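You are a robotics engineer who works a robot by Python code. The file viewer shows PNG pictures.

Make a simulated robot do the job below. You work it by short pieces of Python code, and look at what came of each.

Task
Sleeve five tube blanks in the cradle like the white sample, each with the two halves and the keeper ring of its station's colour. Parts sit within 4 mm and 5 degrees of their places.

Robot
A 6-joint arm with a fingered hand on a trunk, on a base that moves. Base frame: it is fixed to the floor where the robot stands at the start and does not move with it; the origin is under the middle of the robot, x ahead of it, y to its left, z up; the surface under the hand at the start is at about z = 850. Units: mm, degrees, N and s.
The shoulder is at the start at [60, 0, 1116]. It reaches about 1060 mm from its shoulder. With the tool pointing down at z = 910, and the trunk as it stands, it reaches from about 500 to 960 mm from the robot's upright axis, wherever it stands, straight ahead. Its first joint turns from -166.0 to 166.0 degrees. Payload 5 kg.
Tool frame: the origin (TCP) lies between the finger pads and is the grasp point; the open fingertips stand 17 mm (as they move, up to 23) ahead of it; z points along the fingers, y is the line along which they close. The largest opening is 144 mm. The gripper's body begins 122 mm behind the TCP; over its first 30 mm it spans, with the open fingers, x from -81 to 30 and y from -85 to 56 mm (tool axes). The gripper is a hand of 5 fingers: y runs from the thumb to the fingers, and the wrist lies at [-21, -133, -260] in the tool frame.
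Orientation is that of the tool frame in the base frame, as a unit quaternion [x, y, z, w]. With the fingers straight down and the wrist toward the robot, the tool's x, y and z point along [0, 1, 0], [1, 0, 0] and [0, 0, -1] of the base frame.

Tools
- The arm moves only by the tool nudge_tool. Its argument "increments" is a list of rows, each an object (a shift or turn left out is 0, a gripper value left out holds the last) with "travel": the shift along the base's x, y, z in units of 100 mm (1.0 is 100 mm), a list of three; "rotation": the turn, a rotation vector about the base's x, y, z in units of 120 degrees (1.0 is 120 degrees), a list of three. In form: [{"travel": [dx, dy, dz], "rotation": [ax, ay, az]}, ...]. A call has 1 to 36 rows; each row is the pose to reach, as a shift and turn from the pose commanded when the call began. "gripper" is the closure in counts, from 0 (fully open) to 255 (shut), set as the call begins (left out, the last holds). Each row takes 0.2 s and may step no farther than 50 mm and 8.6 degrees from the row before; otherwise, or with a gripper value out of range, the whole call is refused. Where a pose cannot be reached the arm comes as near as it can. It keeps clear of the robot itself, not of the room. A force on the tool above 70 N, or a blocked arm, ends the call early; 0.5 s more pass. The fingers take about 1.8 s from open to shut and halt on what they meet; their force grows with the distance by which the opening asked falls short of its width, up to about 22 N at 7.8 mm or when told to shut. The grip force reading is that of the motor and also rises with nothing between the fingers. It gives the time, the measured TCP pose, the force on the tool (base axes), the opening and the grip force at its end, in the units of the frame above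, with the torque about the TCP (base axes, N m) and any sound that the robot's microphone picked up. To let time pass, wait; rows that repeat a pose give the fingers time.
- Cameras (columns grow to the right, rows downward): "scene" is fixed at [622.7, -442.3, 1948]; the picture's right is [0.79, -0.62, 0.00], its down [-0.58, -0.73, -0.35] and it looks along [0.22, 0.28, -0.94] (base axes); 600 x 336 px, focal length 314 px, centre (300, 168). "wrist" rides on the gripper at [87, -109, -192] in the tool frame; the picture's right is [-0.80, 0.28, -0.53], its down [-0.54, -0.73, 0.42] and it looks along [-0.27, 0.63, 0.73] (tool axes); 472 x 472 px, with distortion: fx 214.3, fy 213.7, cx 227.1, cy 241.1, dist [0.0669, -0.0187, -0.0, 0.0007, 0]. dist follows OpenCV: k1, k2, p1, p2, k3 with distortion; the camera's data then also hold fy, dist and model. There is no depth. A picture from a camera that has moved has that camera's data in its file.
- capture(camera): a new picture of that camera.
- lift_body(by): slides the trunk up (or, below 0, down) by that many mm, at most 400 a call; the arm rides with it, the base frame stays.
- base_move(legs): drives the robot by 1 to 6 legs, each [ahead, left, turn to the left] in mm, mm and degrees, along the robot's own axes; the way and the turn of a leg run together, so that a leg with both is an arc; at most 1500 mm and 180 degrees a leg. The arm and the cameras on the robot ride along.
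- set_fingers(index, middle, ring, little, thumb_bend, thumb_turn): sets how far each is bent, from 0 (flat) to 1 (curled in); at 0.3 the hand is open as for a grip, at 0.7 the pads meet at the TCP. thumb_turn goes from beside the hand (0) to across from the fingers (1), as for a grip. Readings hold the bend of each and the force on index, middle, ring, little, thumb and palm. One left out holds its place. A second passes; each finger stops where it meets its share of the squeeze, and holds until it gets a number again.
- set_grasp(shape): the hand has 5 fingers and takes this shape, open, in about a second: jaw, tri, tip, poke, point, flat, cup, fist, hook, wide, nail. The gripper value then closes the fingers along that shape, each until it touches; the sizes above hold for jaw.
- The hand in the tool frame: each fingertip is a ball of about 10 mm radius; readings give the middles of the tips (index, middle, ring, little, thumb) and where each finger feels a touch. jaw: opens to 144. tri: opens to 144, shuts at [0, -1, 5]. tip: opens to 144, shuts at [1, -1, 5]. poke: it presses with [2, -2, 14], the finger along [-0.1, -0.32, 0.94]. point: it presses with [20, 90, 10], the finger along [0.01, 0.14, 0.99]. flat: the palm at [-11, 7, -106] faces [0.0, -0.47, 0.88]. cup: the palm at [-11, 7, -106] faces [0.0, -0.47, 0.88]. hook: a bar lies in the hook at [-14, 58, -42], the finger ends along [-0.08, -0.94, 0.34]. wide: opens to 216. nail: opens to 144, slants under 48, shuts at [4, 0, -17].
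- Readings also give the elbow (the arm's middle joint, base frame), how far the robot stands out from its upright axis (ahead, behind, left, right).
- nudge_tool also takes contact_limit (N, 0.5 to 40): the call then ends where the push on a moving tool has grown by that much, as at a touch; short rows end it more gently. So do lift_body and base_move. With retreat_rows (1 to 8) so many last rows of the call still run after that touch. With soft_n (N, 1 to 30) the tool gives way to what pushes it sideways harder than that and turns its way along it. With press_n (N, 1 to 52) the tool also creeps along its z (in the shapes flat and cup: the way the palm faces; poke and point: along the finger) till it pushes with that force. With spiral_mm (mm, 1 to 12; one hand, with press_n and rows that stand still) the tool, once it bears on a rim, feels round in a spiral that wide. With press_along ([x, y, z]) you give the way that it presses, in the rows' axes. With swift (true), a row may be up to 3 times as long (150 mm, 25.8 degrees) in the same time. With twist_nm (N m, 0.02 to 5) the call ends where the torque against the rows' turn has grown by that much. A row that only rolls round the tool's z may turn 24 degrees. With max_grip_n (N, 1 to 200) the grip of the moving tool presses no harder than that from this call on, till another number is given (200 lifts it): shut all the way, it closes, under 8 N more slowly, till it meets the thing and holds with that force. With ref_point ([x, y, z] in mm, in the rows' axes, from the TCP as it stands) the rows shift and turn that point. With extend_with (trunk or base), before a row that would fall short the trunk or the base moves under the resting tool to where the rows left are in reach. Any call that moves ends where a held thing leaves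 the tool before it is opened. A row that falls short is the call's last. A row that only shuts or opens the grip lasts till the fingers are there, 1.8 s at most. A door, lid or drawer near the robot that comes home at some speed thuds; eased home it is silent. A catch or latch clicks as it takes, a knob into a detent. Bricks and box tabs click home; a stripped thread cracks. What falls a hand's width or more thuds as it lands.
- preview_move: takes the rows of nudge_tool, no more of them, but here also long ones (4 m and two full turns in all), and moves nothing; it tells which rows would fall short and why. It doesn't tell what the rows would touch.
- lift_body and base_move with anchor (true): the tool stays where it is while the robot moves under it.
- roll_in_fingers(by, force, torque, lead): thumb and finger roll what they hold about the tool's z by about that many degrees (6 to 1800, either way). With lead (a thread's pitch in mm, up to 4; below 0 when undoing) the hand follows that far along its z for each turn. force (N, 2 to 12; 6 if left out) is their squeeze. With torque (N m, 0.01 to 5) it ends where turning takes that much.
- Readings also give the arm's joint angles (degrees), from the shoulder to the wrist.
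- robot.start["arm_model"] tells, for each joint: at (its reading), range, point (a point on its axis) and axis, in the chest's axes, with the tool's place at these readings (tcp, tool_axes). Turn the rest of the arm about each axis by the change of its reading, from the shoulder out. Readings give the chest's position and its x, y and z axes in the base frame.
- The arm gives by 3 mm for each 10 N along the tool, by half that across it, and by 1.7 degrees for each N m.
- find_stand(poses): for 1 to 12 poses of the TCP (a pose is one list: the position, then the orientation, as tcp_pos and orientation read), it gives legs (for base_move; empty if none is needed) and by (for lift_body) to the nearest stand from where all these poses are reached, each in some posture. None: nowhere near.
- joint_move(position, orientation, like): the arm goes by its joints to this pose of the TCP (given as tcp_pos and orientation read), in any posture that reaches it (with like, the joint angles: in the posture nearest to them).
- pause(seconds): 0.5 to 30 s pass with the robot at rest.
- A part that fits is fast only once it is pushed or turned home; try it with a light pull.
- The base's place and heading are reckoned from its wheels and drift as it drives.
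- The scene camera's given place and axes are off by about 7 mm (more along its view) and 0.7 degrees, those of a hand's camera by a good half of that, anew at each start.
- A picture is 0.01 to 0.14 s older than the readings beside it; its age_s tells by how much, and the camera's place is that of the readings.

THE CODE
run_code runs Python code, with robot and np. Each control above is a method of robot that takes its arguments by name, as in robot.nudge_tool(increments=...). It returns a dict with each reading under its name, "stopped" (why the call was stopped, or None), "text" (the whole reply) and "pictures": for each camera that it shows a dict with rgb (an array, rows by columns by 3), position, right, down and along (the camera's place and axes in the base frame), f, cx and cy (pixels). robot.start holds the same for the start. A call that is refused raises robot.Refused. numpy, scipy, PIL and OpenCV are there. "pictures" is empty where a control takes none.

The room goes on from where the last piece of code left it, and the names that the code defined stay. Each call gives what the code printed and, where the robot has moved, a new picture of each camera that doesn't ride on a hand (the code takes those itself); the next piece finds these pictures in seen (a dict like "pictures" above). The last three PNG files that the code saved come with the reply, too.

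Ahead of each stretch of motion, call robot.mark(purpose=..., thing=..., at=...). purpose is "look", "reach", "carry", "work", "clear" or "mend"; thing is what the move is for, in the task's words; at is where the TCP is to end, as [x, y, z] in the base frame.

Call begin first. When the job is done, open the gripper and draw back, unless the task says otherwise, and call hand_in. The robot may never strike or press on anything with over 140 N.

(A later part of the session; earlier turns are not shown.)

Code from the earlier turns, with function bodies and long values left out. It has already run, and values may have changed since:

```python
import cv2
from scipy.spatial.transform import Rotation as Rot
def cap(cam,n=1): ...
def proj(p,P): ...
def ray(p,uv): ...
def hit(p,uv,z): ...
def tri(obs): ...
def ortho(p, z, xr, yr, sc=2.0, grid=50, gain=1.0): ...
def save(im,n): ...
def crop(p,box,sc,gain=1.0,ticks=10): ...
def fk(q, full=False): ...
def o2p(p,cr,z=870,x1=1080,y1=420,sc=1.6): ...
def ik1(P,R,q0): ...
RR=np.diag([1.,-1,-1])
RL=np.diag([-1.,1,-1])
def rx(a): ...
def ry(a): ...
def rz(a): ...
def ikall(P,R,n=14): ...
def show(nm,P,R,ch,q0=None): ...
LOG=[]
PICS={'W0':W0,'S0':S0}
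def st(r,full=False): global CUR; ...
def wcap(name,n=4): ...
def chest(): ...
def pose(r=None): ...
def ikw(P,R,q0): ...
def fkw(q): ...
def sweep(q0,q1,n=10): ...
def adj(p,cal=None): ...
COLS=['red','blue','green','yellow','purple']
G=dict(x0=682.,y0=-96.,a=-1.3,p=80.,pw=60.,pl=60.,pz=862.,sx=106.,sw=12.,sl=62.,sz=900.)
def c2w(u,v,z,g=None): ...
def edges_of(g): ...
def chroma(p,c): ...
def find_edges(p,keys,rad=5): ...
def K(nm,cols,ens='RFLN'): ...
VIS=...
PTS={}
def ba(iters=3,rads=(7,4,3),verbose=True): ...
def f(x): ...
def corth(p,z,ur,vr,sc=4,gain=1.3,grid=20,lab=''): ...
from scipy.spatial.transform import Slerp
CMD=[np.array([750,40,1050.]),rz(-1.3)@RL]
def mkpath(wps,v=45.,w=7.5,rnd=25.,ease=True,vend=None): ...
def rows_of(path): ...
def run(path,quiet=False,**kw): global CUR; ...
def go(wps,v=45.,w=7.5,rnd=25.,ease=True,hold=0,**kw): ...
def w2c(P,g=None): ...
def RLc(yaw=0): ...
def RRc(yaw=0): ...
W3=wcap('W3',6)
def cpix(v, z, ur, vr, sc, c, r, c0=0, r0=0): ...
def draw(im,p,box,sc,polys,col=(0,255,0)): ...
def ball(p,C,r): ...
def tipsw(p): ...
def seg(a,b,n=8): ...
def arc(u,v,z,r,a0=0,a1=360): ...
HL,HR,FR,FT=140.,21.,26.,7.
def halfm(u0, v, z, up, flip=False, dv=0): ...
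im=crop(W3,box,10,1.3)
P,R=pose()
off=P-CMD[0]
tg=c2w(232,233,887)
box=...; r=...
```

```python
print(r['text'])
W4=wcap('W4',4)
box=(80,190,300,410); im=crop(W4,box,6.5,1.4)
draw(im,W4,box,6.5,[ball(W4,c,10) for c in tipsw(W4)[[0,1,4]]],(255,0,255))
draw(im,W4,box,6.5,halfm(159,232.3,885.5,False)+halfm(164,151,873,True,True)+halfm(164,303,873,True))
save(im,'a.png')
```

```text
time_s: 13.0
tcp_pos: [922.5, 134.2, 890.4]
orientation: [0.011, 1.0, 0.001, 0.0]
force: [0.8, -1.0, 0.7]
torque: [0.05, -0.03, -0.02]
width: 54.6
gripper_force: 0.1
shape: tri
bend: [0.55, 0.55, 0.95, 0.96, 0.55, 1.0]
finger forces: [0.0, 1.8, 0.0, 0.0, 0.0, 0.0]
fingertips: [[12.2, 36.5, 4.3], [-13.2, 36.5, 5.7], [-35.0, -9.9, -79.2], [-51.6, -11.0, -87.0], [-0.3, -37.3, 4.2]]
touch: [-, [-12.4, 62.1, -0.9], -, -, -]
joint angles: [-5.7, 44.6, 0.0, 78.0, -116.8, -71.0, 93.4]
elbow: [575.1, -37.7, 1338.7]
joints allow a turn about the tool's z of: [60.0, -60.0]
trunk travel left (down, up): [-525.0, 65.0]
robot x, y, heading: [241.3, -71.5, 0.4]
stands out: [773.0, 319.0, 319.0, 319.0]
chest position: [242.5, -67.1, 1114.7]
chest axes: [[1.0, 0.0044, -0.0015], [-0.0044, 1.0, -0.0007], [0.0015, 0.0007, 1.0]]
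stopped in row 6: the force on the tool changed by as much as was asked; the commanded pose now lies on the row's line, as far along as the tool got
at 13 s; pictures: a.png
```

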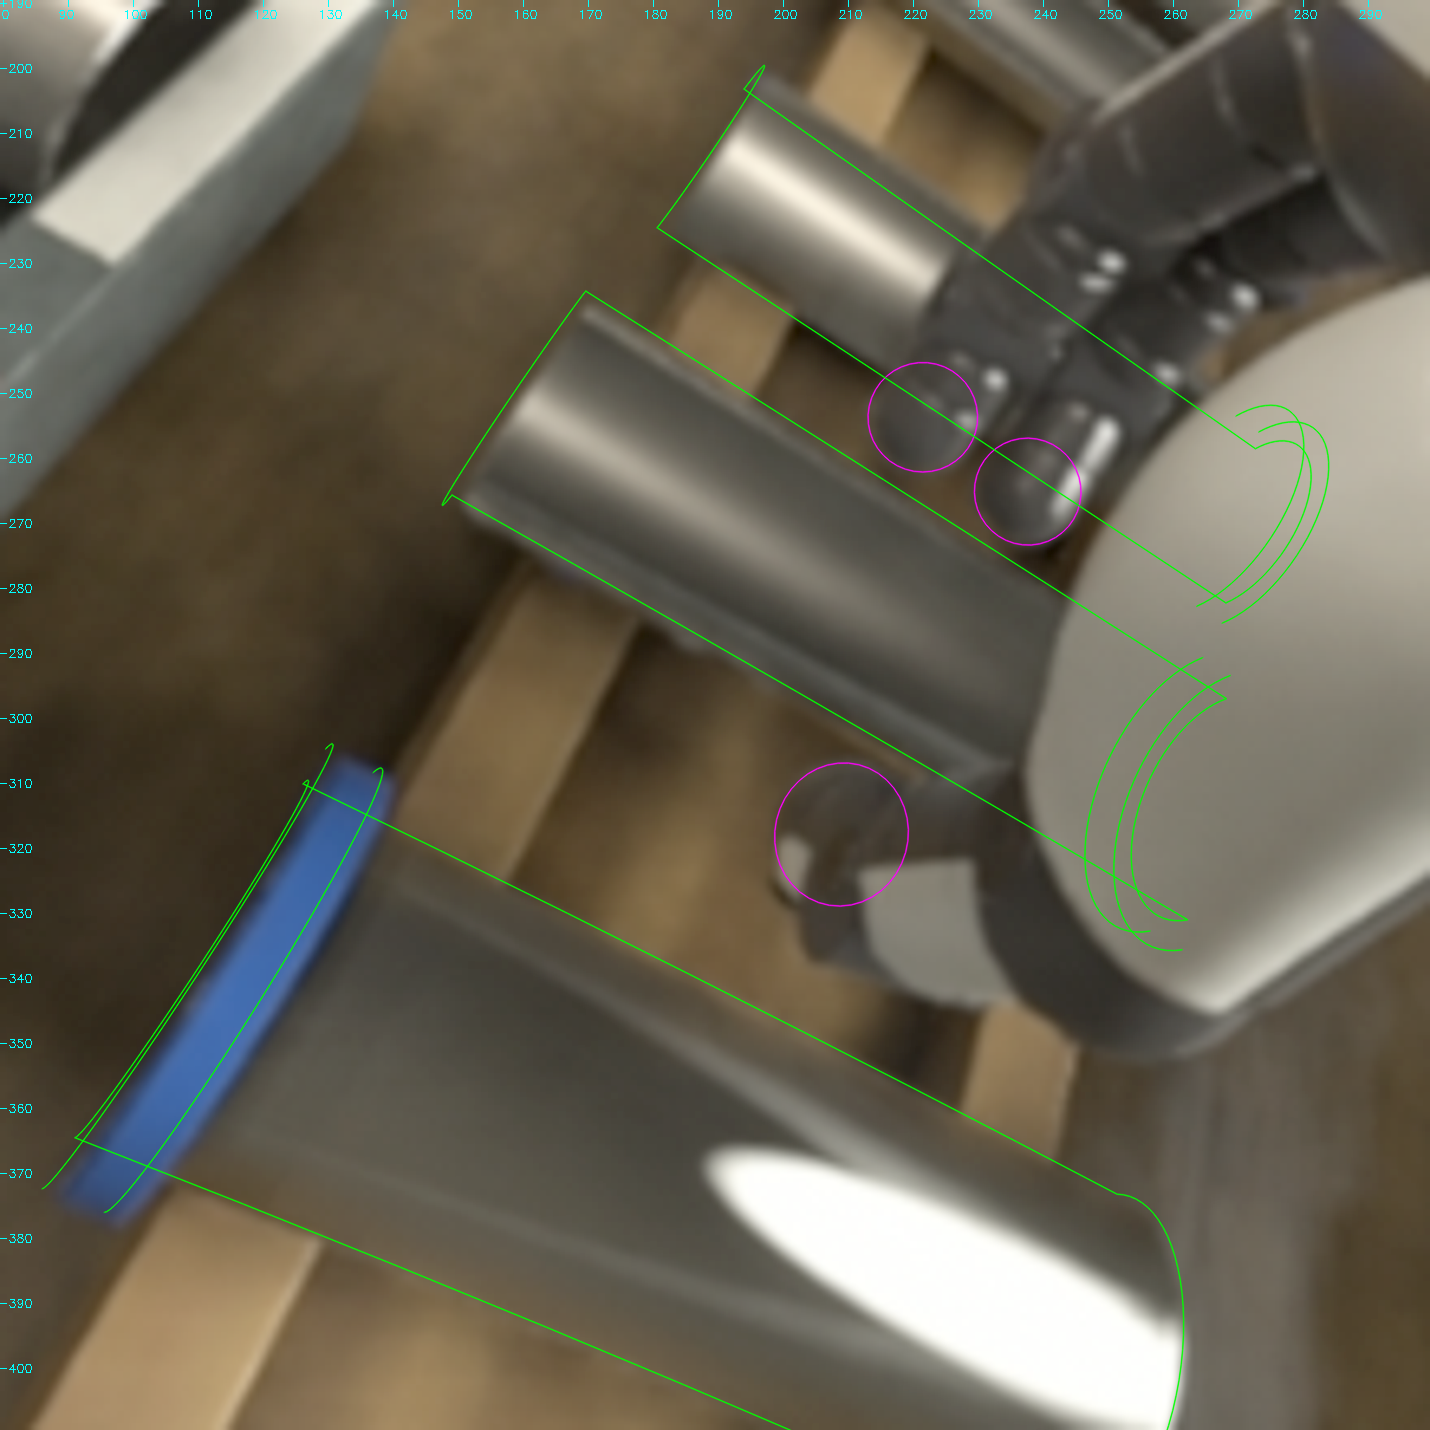

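```python
save(np.hstack([corth(PICS[v],873,(70,310),(110,330),3.6,lab=v) for v in ['W3','W4']]),'a.png')
save(np.hstack([corth(PICS[v],900.4,(30,130),(190,310),6.5,lab=v,grid=10) for v in ['W3','W4']]),'b.png')
for v in ['W3','W4']:
    p=PICS[v]; R=Rot.from_quat(p['quat']).as_matrix(); print(v,p['position'],R.T@(p['position']-p['tcp']),R.T@p['along'],p['age_s'])
```

```text
W3 [ 831.8   26.9 1126.6] [  85.86139257 -107.55935253 -191.62673861] [-0.26734576  0.62580001  0.73275555] 0.02
W4 [ 835.    26.2 1081.3] [  85.10731671 -109.51666297 -191.11751666] [-0.26637919  0.62594642  0.73304735] 0.043
at 13 s; pictures: a.png, b.png
```

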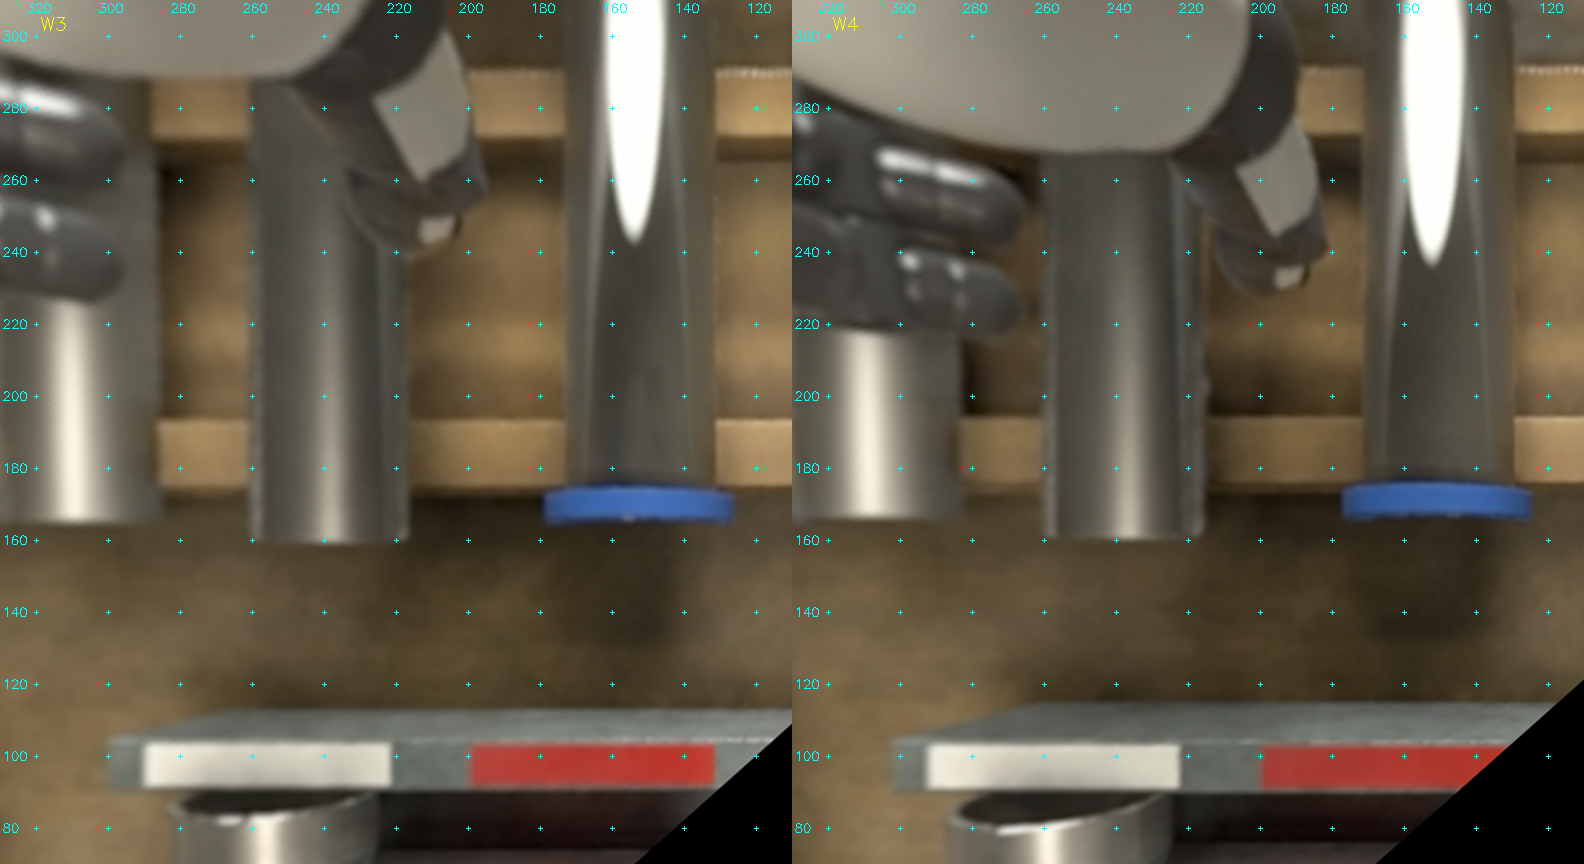

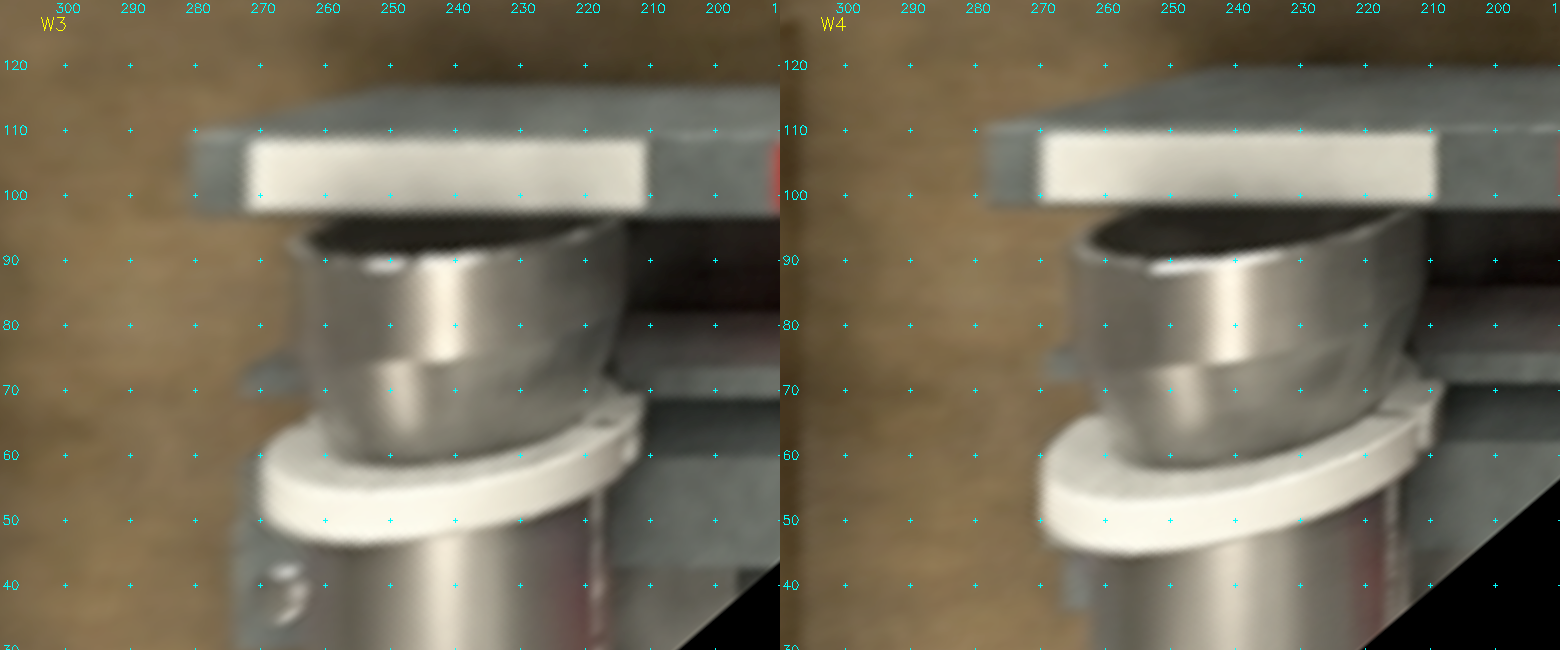

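```python
for v in ['W0','W1','W2','W3','W4']:
    p=PICS[v]; R=Rot.from_quat(p['quat']).as_matrix(); A=np.stack([p['right'],p['down'],p['along']],1)
    print(v,(R.T@(p['position']-p['tcp'])).round(2),Rot.from_matrix(R.T@A).as_rotvec(degrees=True).round(2),p['age_s'])
for i in range(3):
    p=robot.capture(camera='wrist')['pictures']['wrist']; print(p['position'],p['along'],p['age_s'])
```

```text
W0 [  85.26 -108.7  -190.94] [-34.93  45.92 142.29] 0.036
W1 [  86.52 -108.71 -192.9 ] [-35.07  45.77 142.4 ] 0.02
W2 [  88.06 -107.56 -191.4 ] [-35.01  45.87 142.2 ] 0.032
W3 [  85.86 -107.56 -191.63] [-34.99  45.83 142.31] 0.02
W4 [  85.11 -109.52 -191.12] [-34.95  45.78 142.19] 0.043
[ 835.    26.2 1081.3] [ 0.2801  0.6214 -0.7318] 0.043
[ 835.    26.2 1081.3] [ 0.2801  0.6214 -0.7318] 0.043
[ 835.    26.2 1081.3] [ 0.2801  0.6214 -0.7318] 0.043
at 13 s; pictures: none, as the robot has not moved
```

```python
CAMT=np.array([86.6,-108.6,-191.7]); CAMR=Rot.from_rotvec([-34.99,45.83,142.28],degrees=True).as_matrix()
def fixcam(p):
    if 'pos_raw' in p: return
    R=Rot.from_quat(p['quat']).as_matrix(); A=Rot.from_matrix(np.stack([p['right'],p['down'],p['along']],1)).as_matrix()
    Rm=Rot.from_matrix(np.array([R,A@CAMR.T])).mean().as_matrix()
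    p['pos_raw']=p['position'].copy(); p['tcp_raw']=p['tcp'].copy()
    tcp=(p['tcp']+p['position']-Rm@CAMT)/2
    p['tcp']=tcp; p['quat']=Rot.from_matrix(Rm).as_quat(); p['position']=tcp+Rm@CAMT; A=Rm@CAMR
    p['right'],p['down'],p['along']=A[:,0],A[:,1],A[:,2]
for v in ['W0','W1','W2','W3','W4']: fixcam(PICS[v])
def wcap(name,n=1):
    p=cap('wrist',1); p['tcp']=np.array(CUR['tcp_pos'],float); p['quat']=np.array(CUR['orientation']); p['tips']=CUR.get('fingertips'); p['cmd']=(CMD[0].copy(),CMD[1].copy())
    fixcam(p); PICS[name]=p; return p
CMD[1]=RLc()
r=go([(c2w(232.5,232.3,887.3),None)],gripper=172,ease=False,hold=1)
r=run([tuple(CMD)],gripper=255,max_grip_n=12)
print(r['text'])
W5=wcap('W5')
box=(80,190,300,410); im=crop(W5,box,6.5,1.4)
draw(im,W5,box,6.5,[ball(W5,c,10) for c in tipsw(W5)[[0,1,4]]],(255,0,255))
draw(im,W5,box,6.5,halfm(159,231.5,885.5,False))
save(im,'a.png')
```

```text
t 13.9 tcp [921.9, 133.0, 887.9] q [0.011, 1.0, 0.0, -0.001] F [-0.9, -1.5, -0.2] T [0.01, 0.0, 0.01] w 44.9 gf 0.1 stop None
   J [-5.7, 44.7, 0.0, 78.4, -116.9, -70.7, 93.1] ff [0.0, 0.0, 0.0, 0.0, 0.4, 0.0] tips [[11.8, 30.7, 4.7], [-13.1, 30.7, 5.1], [-34.5, -10.0, -81.4], [-51.1, -11.5, -89.2], [0.6, -29.4, 3.7]]
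   err [ 0.3 -1.   0.6] [ 0.    0.11 -0.03] uvz [232.8 231.3 887.9] 
t 15.0 tcp [921.9, 133.2, 889.7] q [0.01, 1.0, -0.001, 0.0] F [0.4, -0.5, 0.3] T [0.02, 0.0, 0.0] w 34.4 gf 11.5 stop None
   J [-5.8, 44.7, 0.0, 78.3, -117.0, -70.6, 93.2] ff [2.0, 3.2, 0.0, 0.1, 6.1, 0.0] tips [[11.8, 27.0, 6.0], [-12.2, 26.0, 6.9], [-35.1, -10.7, -80.6], [-51.1, -11.5, -89.2], [-0.4, -30.9, 5.6]]
   err [ 0.3 -0.8  2.4] [-0.11  0.    0.09] uvz [232.8 231.5 889.7] 
time_s: 15.0
tcp_pos: [921.9, 133.2, 889.7]
orientation: [0.01, 1.0, -0.001, 0.0]
force: [0.4, -0.5, 0.3]
mean force: [-0.25, -0.45, -0.13]
torque: [0.02, 0.0, 0.0]
width: 34.4
gripper_force: 11.5
shape: tri
bend: [0.6, 0.61, 0.96, 0.97, 0.6, 1.0]
finger forces: [2.0, 3.2, 0.0, 0.1, 6.1, 0.0]
fingertips: [[11.8, 27.0, 6.0], [-12.2, 26.0, 6.9], [-35.1, -10.7, -80.6], [-51.1, -11.5, -89.2], [-0.4, -30.9, 5.6]]
touch: [[12.2, 19.3, 3.1], [-12.0, 19.0, 2.4], -, -, [-0.5, -22.4, 1.7]]
joint angles: [-5.8, 44.7, 0.0, 78.3, -117.0, -70.6, 93.2]
elbow: [575.1, -37.7, 1338.7]
joints allow a turn about the tool's z of: [60.0, -60.0]
trunk travel left (down, up): [-525.0, 65.0]
robot x, y, heading: [241.3, -71.5, 0.4]
stands out: [772.0, 319.0, 319.0, 319.0]
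chest position: [242.6, -67.0, 1114.7]
chest axes: [[1.0, 0.0045, -0.0016], [-0.0045, 1.0, -0.0007], [0.0016, 0.0007, 1.0]]
at 15 s; pictures: scene, a.png
```

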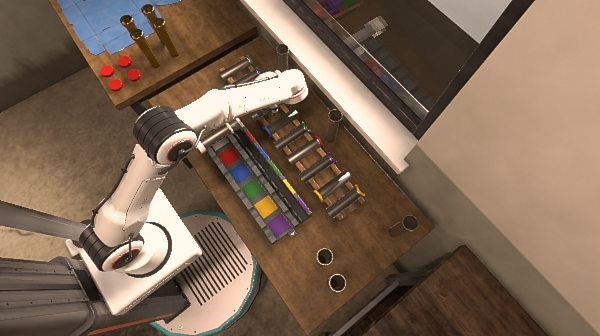

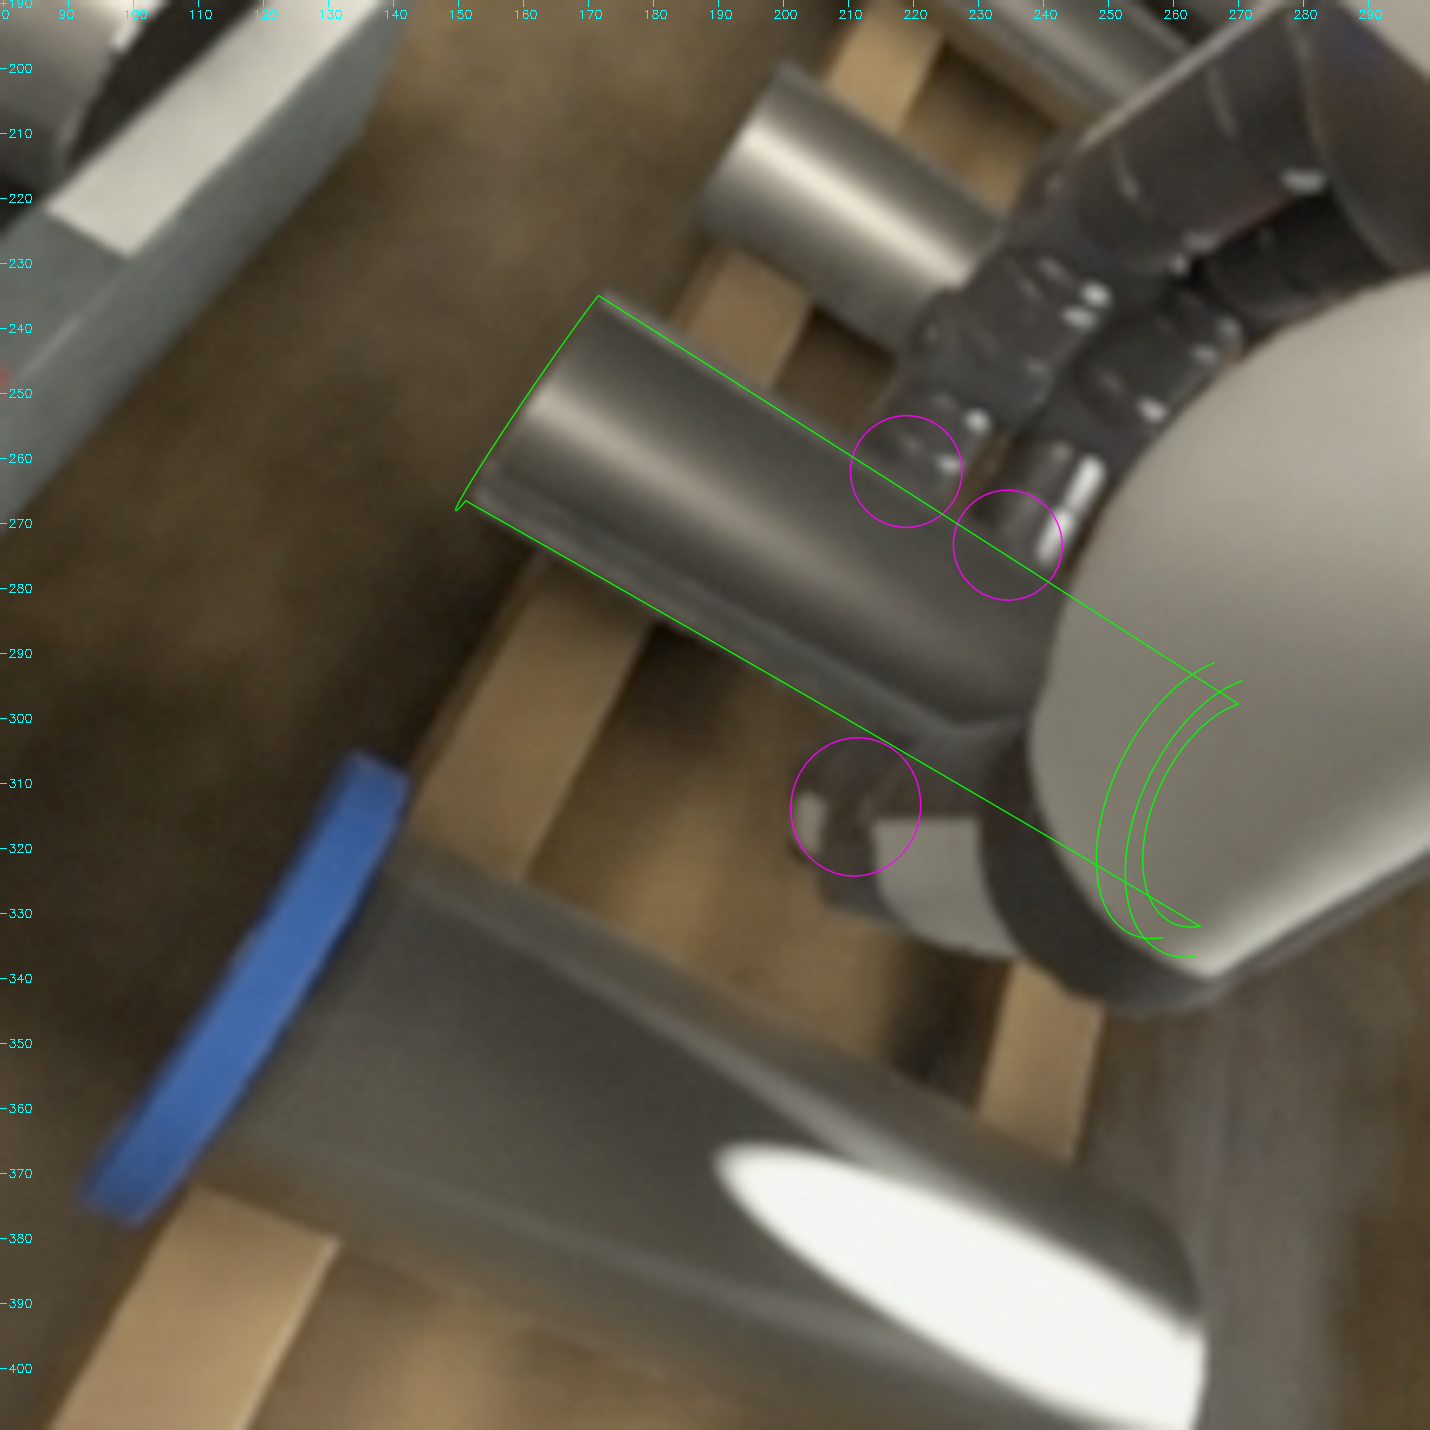

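```python
VIS['W4']=K('s',['red'],'LFN'); VIS['W5']=K('s',['red'],'L')
robot.mark(purpose='carry',thing='red lower half',at=c2w(-4.9,162,901).round().tolist())
r=go([(c2w(232.5,232,930),None),(c2w(190,188,965),None),(c2w(30,162,962),None),(c2w(-4.9,162,925),None)],v=40)
print(r['touch'] if 'touch' in r else None)
W6=wcap('W6')
save(crop(W6,(0,100,330,430),4.5,1.3,ticks=20),'a.png')
save(corth(W6,887,(-100,120),(40,290),6,lab='W6',grid=10),'b.png')
```

```text
t 17.5 tcp [681.6, 70.4, 927.1] q [0.01, 1.0, -0.001, 0.001] F [-0.3, -1.0, -1.8] T [-0.04, 0.0, -0.04] w 34.6 gf 11.8 stop None
   J [-0.4, 8.3, 0.0, 128.7, -114.5, -62.3, 74.9] ff [5.7, 6.5, 0.1, 0.0, 12.0, 0.0] tips [[12.3, 26.4, 5.6], [-12.9, 26.1, 5.3], [-36.4, -6.1, -92.2], [-51.9, -7.4, -101.6], [-0.2, -29.3, 3.6]]
   err [-1.1  1.6  2.1] [-0.12 -0.11  0.09] uvz [ -6.1 163.5 927.1] 
[[12.2, 19.0, 2.4], [-13.3, 18.5, 3.1], None, None, [0.0, -21.7, 2.2]]
at 18 s; pictures: scene, a.png, b.png
```

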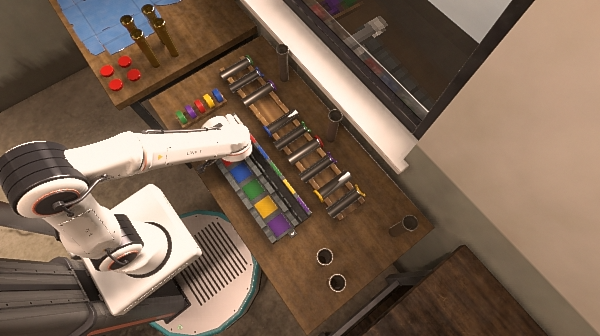

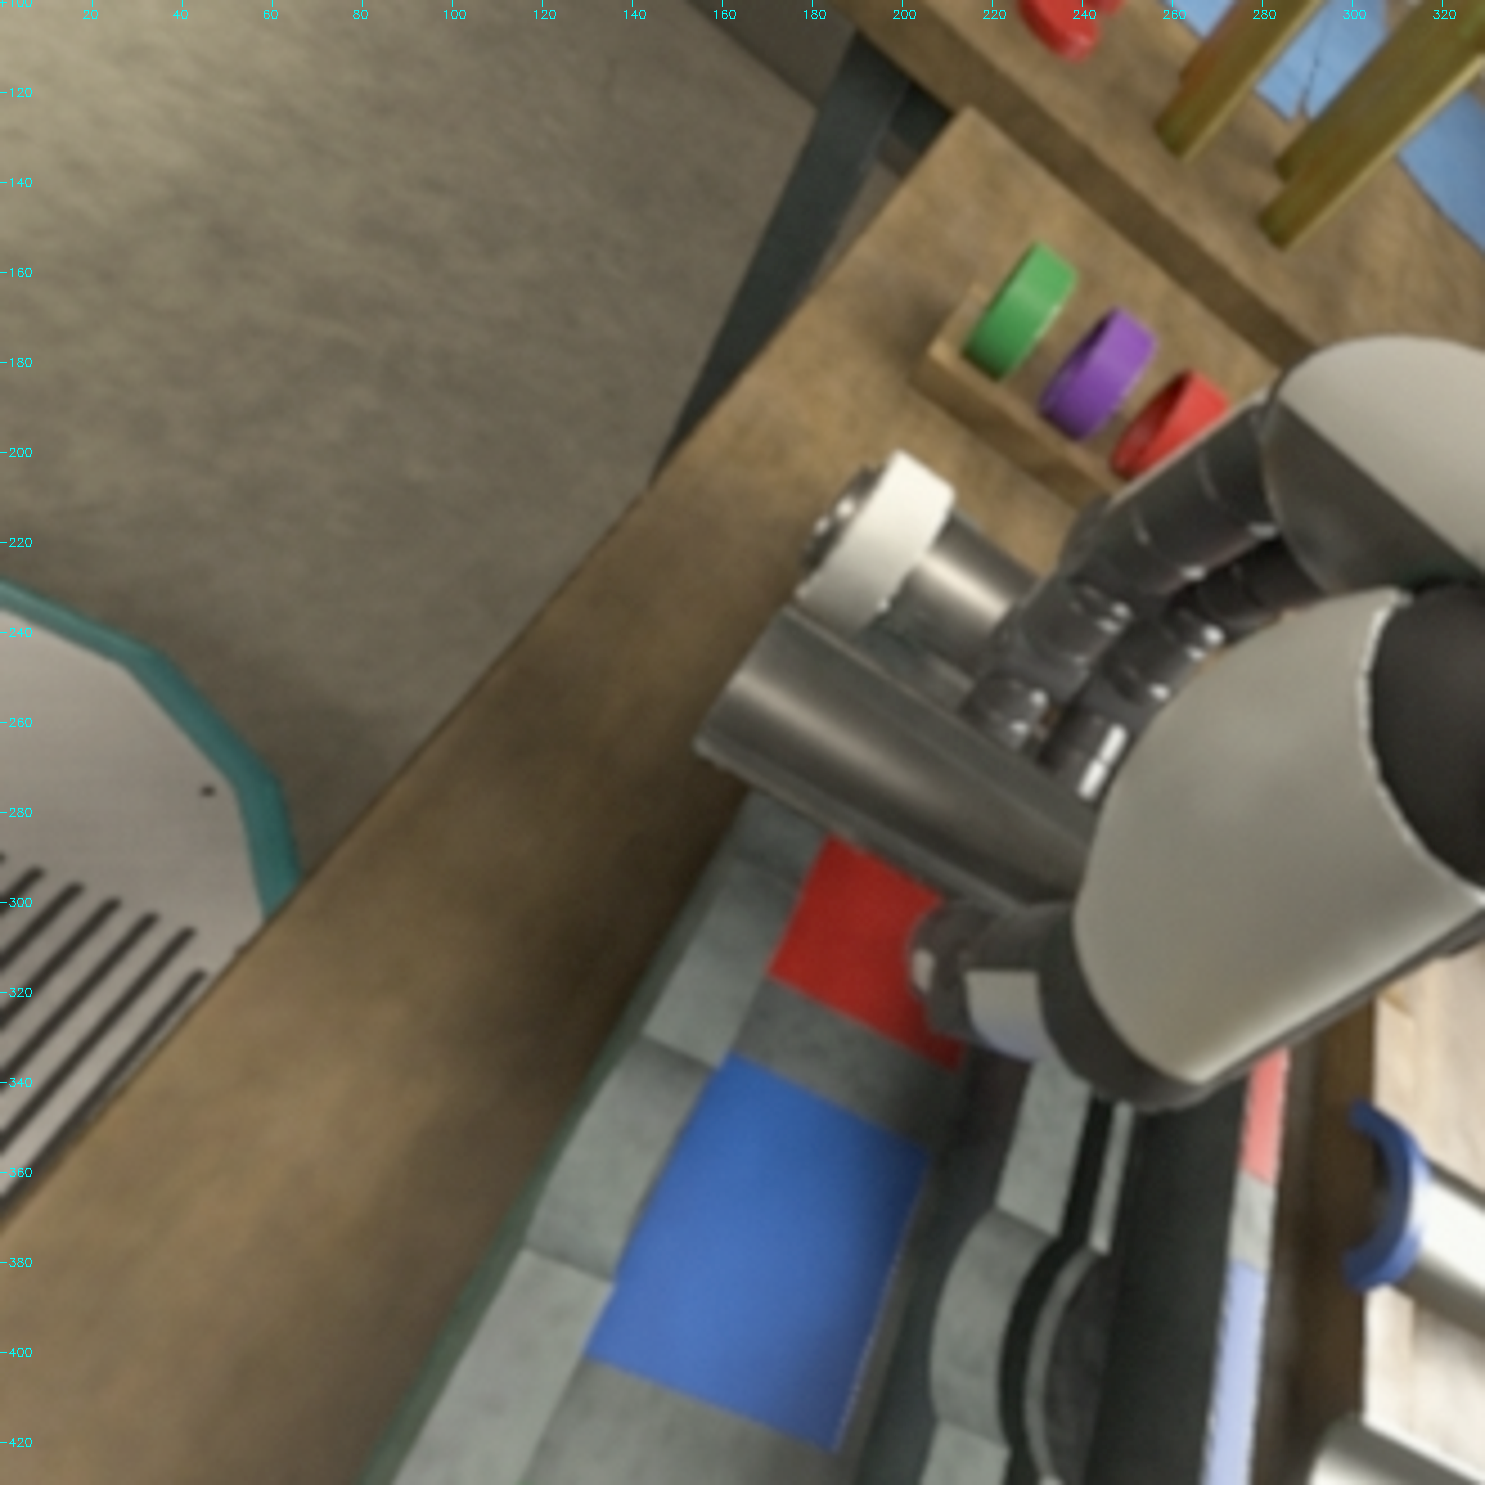

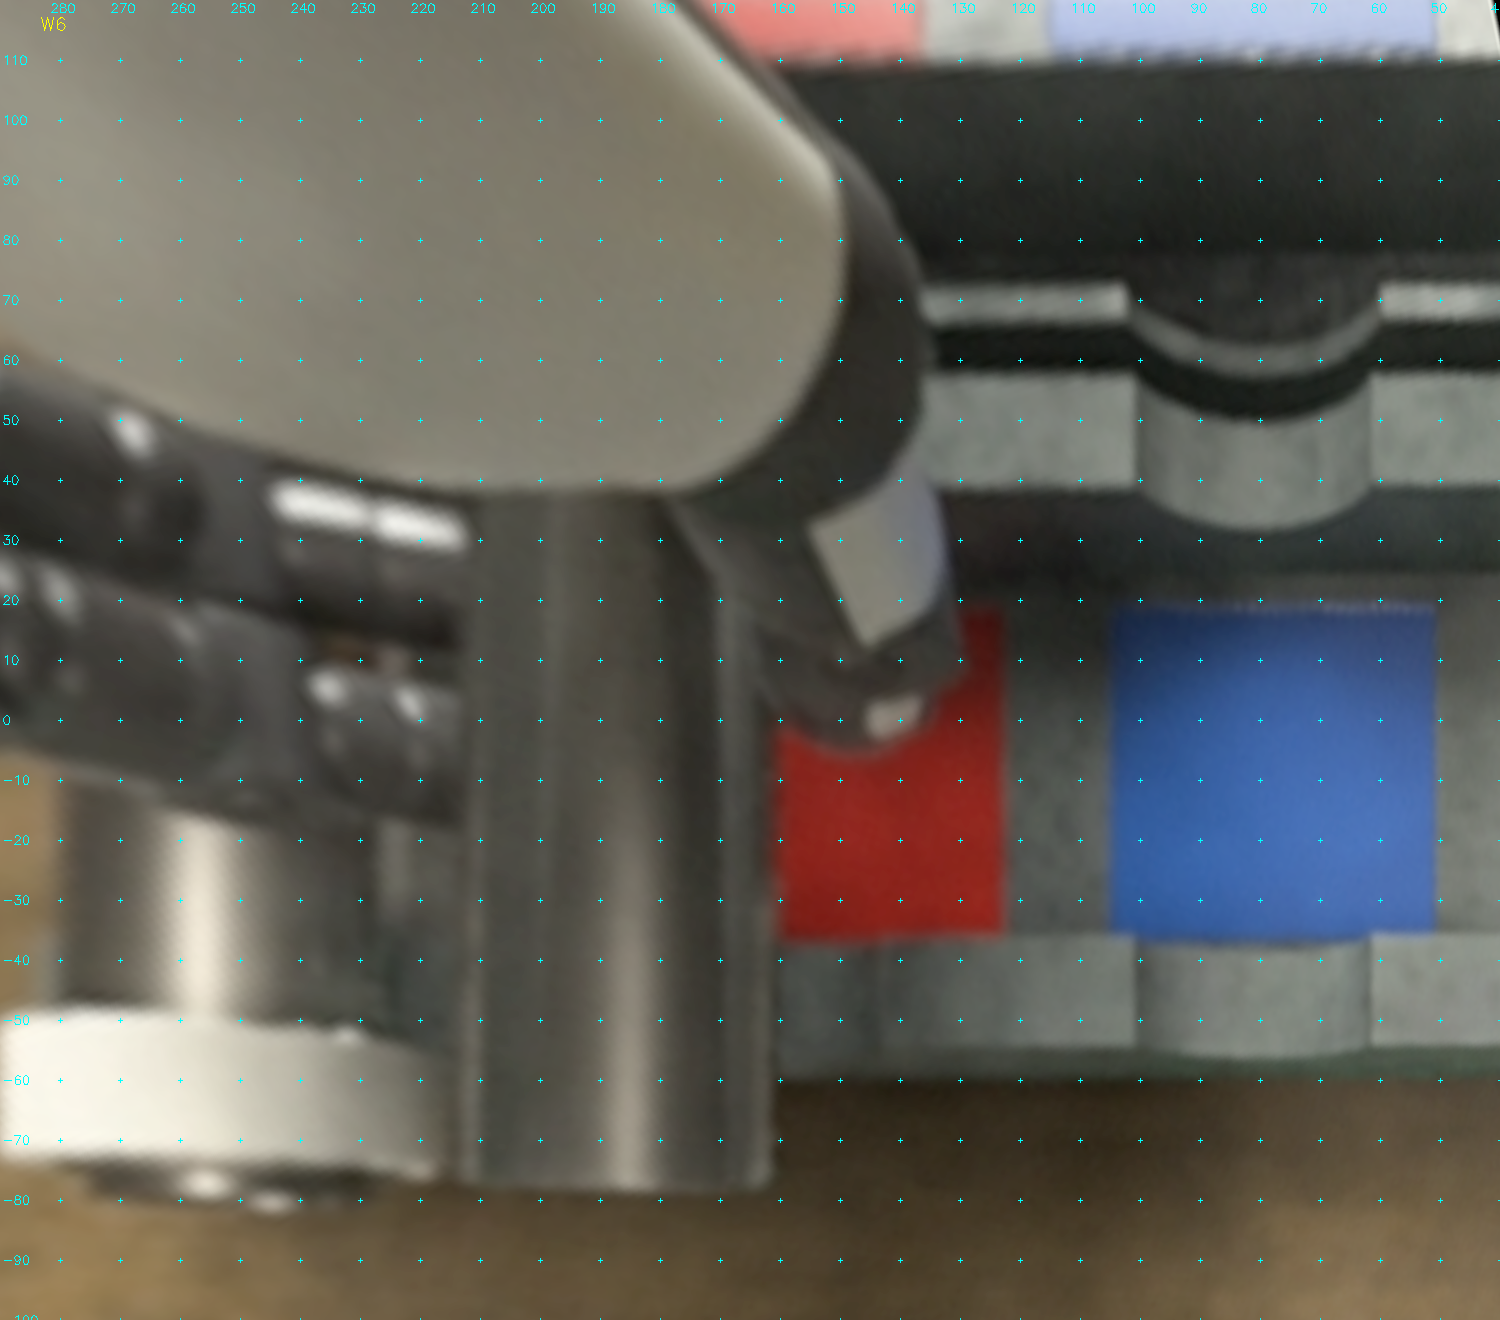

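```python
G.update(rz=889.,f0=-54.5,f1=-35.5,r0=37.,r1=56.,b0=65.,b1=70.5,sh=19.3)
GK=list(G)
_e0=edges_of
def edges_of(g):
    E=_e0(g)
    v=3*g['p']; C=[c2w(g['sx']+a*g['sw']/2,v+b*g['sl']/2,g['sz'],g) for a,b in [(-1,-1),(1,-1),(1,1),(-1,1)]]
    for k,en in enumerate(['R','F','L','N']): E[('s','white',en)]=(C[k],C[(k+1)%4],c2w(g['sx'],v,g['sz'],g))
    for i,c in enumerate(COLS):   # land to the left of station c
        v0=(2-i)*g['p']+g['sh']; v1=(3-i)*g['p']-g['sh']
        for nm,a,b in [('f',g['f0'],g['f1']),('r',g['r0'],g['r1']),('b',g['b0'],g['b1'])]:
            C=[c2w(a,v0,g['rz'],g),c2w(b,v0,g['rz'],g),c2w(b,v1,g['rz'],g),c2w(a,v1,g['rz'],g)]
            for k,en in enumerate(['R','F','L','N']): E[(nm,'lum'+c,en)]=(C[k],C[(k+1)%4],c2w((a+b)/2,(v0+v1)/2,g['rz'],g))
    return E
_c0=chroma
def chroma(p,c):
    if c=='white' or c.startswith('lum'): return p['rgbf'].mean(2)
    return _c0(p,c)
def KL(cols,front=True):
    cs=['lum'+c for c in cols]
    return K('r',cs,'NF')+K('b',cs,'NF')+(K('f',cs,'N') if front else [])
VIS['W0']+=KL(['blue','green','yellow']); VIS['W1']+=KL(['green','yellow'],False); VIS['W2']+=KL(['blue','green'],False)+K('s',['white'],'RL')
VIS['W3']+=K('s',['white']); VIS['W4']+=K('s',['white']); VIS['W5']+=K('s',['white'])
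VIS['W6']=K('p',['blue'],'RFL')+K('p',['red'],'R')+K('s',['blue'],'LFN')+KL(['blue','green'])
ba(3,(3,2.5,2.5))
box=(140,190,240,290); im=crop(W6,box,14,1.3)
save(im,'a.png')
save(np.hstack([corth(W6,z,(-100,-40),(130,280),5,lab=str(z),grid=10) for z in (900,921)]),'b.png')
```

```text
code10:82: RuntimeWarning: invalid value encountered in sqrt
  sd=np.sqrt(np.diag(np.linalg.pinv(s.jac.T@s.jac)))
{'x0': (np.float64(684.7), np.float64(0.63)), 'y0': (np.float64(-93.17), np.float64(0.62)), 'a': (np.float64(-1.41), np.float64(0.16)), 'p': (np.float64(80.07), np.float64(0.18)), 'pw': (np.float64(60.03), np.float64(0.16)), 'pl': (np.float64(61.78), np.float64(0.19)), 'pz': (np.float64(860.1), np.float64(3.82)), 'sx': (np.float64(102.76), np.float64(0.25)), 'sw': (np.float64(10.47), np.float64(0.09)), 'sl': (np.float64(60.27), np.float64(0.23)), 'sz': (np.float64(902.44), np.float64(3.78)), 'rz': (np.float64(890.46), np.float64(3.79)), 'f0': (np.float64(-55.18), np.float64(0.24)), 'f1': (np.float64(522.52), np.float64(nan)), 'r0': (np.float64(36.75), np.float64(0.17)), 'r1': (np.float64(54.96), np.float64(0.19)), 'b0': (np.float64(63.95), np.float64(0.21)), 'b1': (np.float64(69.49), np.float64(0.22)), 'sh': (np.float64(9.55), np.float64(208.78))}
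{'he': array([ 2.62,  3.05, -0.56,  0.36,  0.11,  0.27]), 'sc': array([ 0.48,  7.39, -0.3 , -0.51,  0.1 , -0.02]), 'w0': array([-0.76,  0.87,  0.04])} he sd [2.08 1.72 2.73 0.11 0.13 0.14]
{'W0': 183, 'W1': 160, 'W2': 137, 'S0': 130, 'W3': 24, 'W4': 22, 'W5': 13, 'W6': 78} rms 0.53
{'W0': [-0.02, 0.02, -0.05, 0.01, 0.02, 0.0], 'W1': [-0.06, -0.02, -0.04, -0.01, 0.01, 0.02], 'W2': [0.05, 0.3, 0.25, 0.05, -0.02, 0.01], 'W3': [0.27, -0.37, 0.05, -0.03, -0.02, -0.01], 'W4': [-0.24, 0.09, 0.23, 0.02, 0.02, 0.05], 'W5': [-0.05, 0.26, -0.07, 0.01, 0.0, 0.0], 'W6': [0.08, -0.29, -0.4, 0.0, 0.02, -0.15]}
t1 [1063.6  221.2 1023.1]
t2 [1038.8 -106.3 1021.1]
t4 [ 719.4 -434.4 1024.9]
gl_L [984.8  -2.3 886.1]
gl_R [982.4 -46.6 887.1]
at 18 s; pictures: a.png, b.png
```

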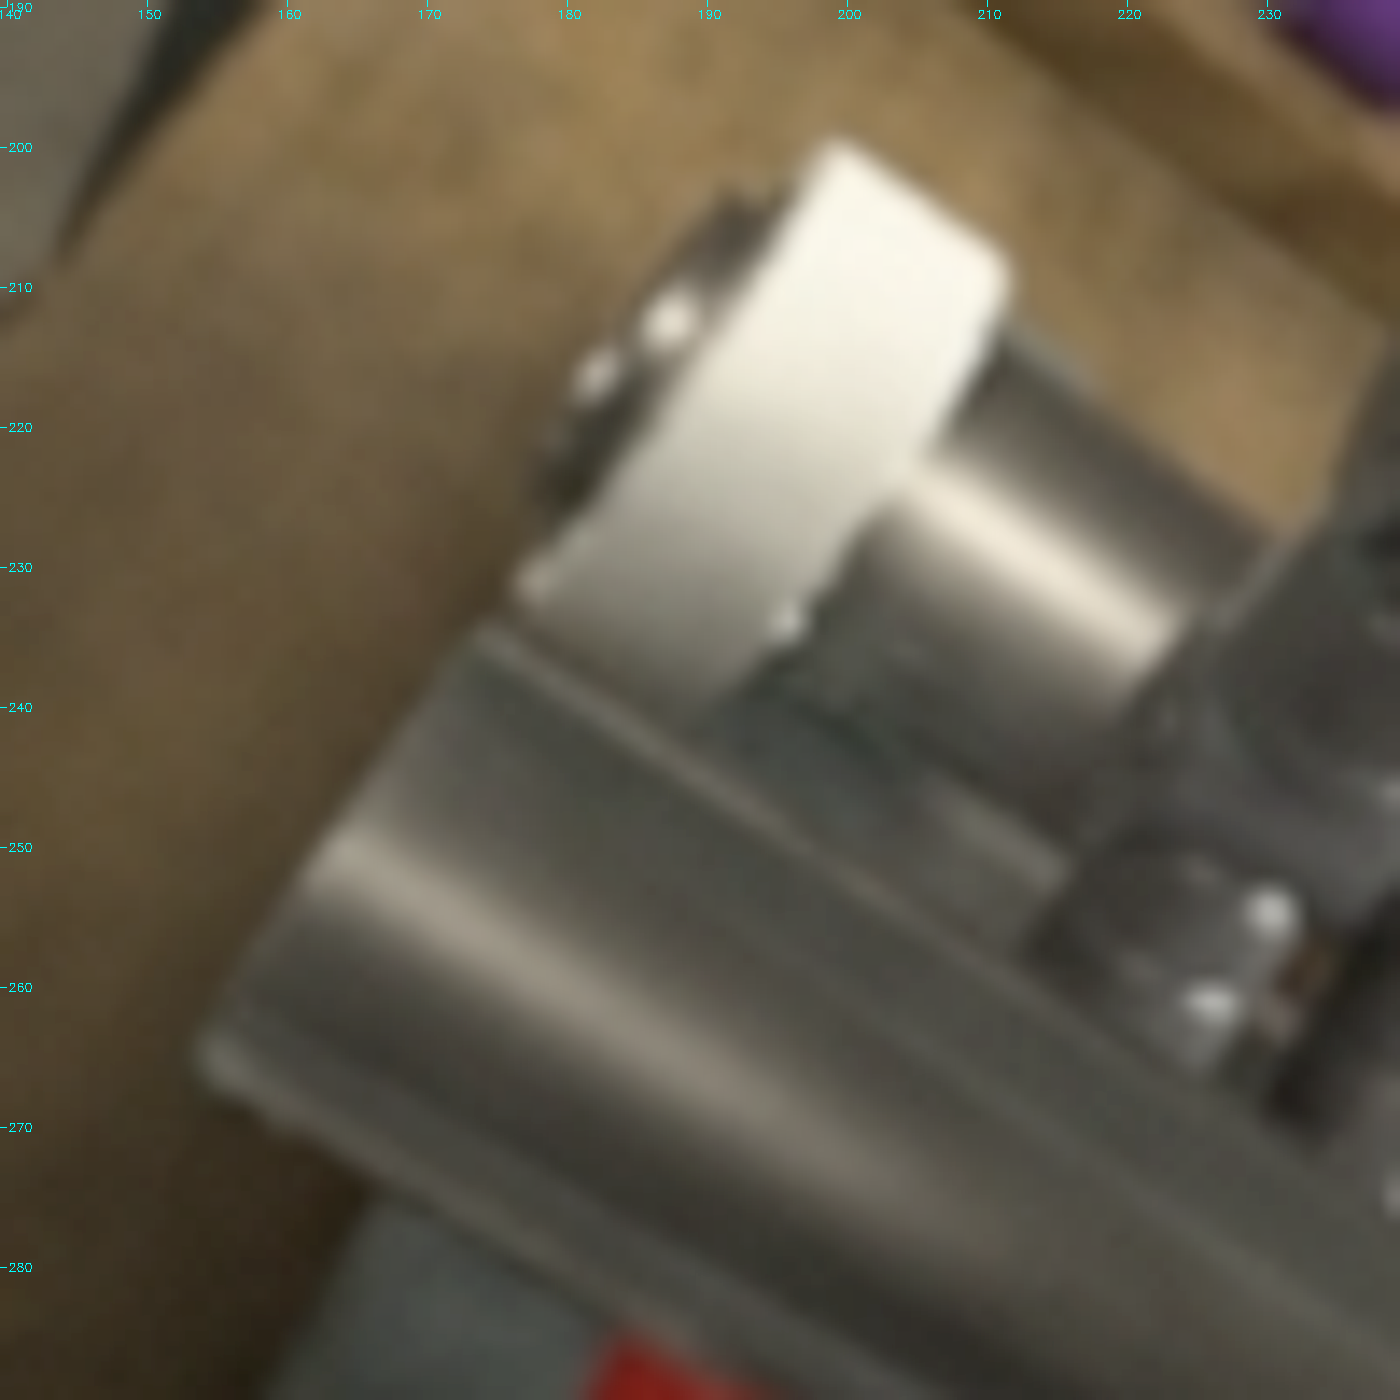

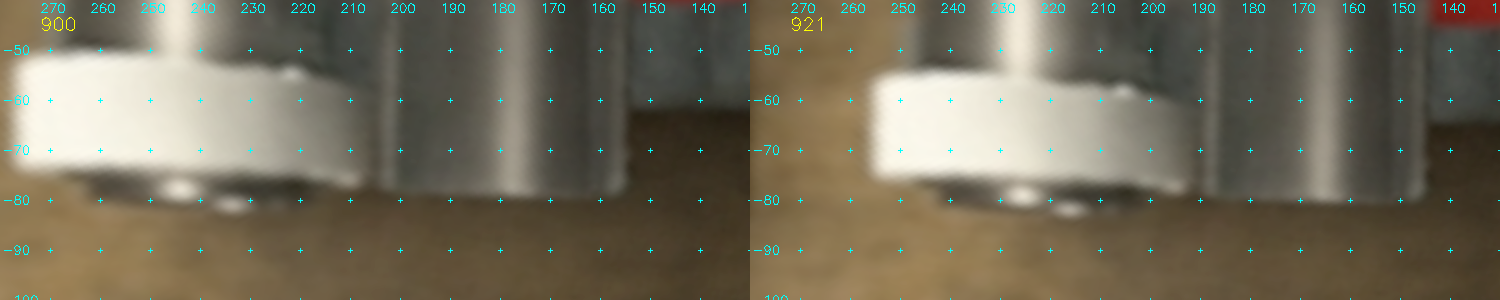

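```python
G['f1']=-36.; G['sh']=19.3; GK=[k for k in G if k not in('f1','sh')]
ba(2,(2.5,2.5))
def toolpix(p,Pt):
    q={'position':CAMT,'right':CAMR[:,0],'down':CAMR[:,1],'along':CAMR[:,2],'f':p['f'],'fy':p['fy'],'cx':p['cx'],'cy':p['cy'],'dist':p['dist']}
    return proj(adj(q),Pt)
def TC():
    p=PICS['W6']; return {'position':CAMT,'right':CAMR[:,0],'down':CAMR[:,1],'along':CAMR[:,2],'f':p['f'],'fy':p['fy'],'cx':p['cx'],'cy':p['cy'],'dist':p['dist']}
box=(140,215,260,335); im=crop(W6,box,12,1.5)
tc=TC()
draw(im,tc,box,12,[seg([73,18.8,2.6],[-20,18.8,2.6]),seg([73,-21.9,2.2],[-20,-21.9,2.2]),seg([73,18.8,2.6],[73,-21.9,2.2])])
draw(im,tc,box,12,[ball(tc,np.array(c),9) for c in np.array(W6['tips'])[[0,1,4]]],(255,0,255))
save(im,'a.png')
box=(190,230,260,345); im=crop(W3,box,12,1.6)
draw(im,tc,box,12,[ball(tc,np.array(c),9) for c in np.array(W3['tips'])[[0,1,4]]],(255,0,255))
save(im,'b.png')
```

```text
{'x0': (np.float64(684.69), np.float64(0.63)), 'y0': (np.float64(-93.17), np.float64(0.62)), 'a': (np.float64(-1.42), np.float64(0.16)), 'p': (np.float64(80.06), np.float64(0.18)), 'pw': (np.float64(60.03), np.float64(0.16)), 'pl': (np.float64(61.78), np.float64(0.19)), 'pz': (np.float64(860.11), np.float64(3.82)), 'sx': (np.float64(102.76), np.float64(0.25)), 'sw': (np.float64(10.47), np.float64(0.09)), 'sl': (np.float64(60.27), np.float64(0.23)), 'sz': (np.float64(902.45), np.float64(3.78)), 'rz': (np.float64(890.46), np.float64(3.79)), 'f0': (np.float64(-55.18), np.float64(0.24)), 'r0': (np.float64(36.75), np.float64(0.16)), 'r1': (np.float64(54.96), np.float64(0.19)), 'b0': (np.float64(63.94), np.float64(0.21)), 'b1': (np.float64(69.48), np.float64(0.22))}
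{'he': array([ 2.62,  3.04, -0.57,  0.36,  0.11,  0.27]), 'sc': array([ 0.47,  7.39, -0.28, -0.51,  0.1 , -0.02]), 'w0': array([-0.76,  0.88,  0.04])} he sd [2.08 1.72 2.72 0.11 0.13 0.13]
{'W0': 183, 'W1': 160, 'W2': 137, 'S0': 130, 'W3': 24, 'W4': 22, 'W5': 13, 'W6': 78} rms 0.53
{'W0': [-0.02, 0.02, -0.05, 0.01, 0.02, 0.0], 'W1': [-0.06, -0.02, -0.04, -0.01, 0.01, 0.02], 'W2': [0.06, 0.3, 0.24, 0.05, -0.02, 0.01], 'W3': [0.27, -0.37, 0.05, -0.03, -0.02, -0.01], 'W4': [-0.24, 0.09, 0.23, 0.02, 0.02, 0.05], 'W5': [-0.05, 0.26, -0.07, 0.01, 0.0, 0.0], 'W6': [0.07, -0.29, -0.39, 0.0, 0.02, -0.15]}
t1 [1063.6  221.2 1023.1]
t2 [1038.8 -106.3 1021.1]
t4 [ 719.4 -434.4 1024.9]
gl_L [984.8  -2.3 886.1]
gl_R [982.4 -46.6 887.1]
at 18 s; pictures: a.png, b.png
```

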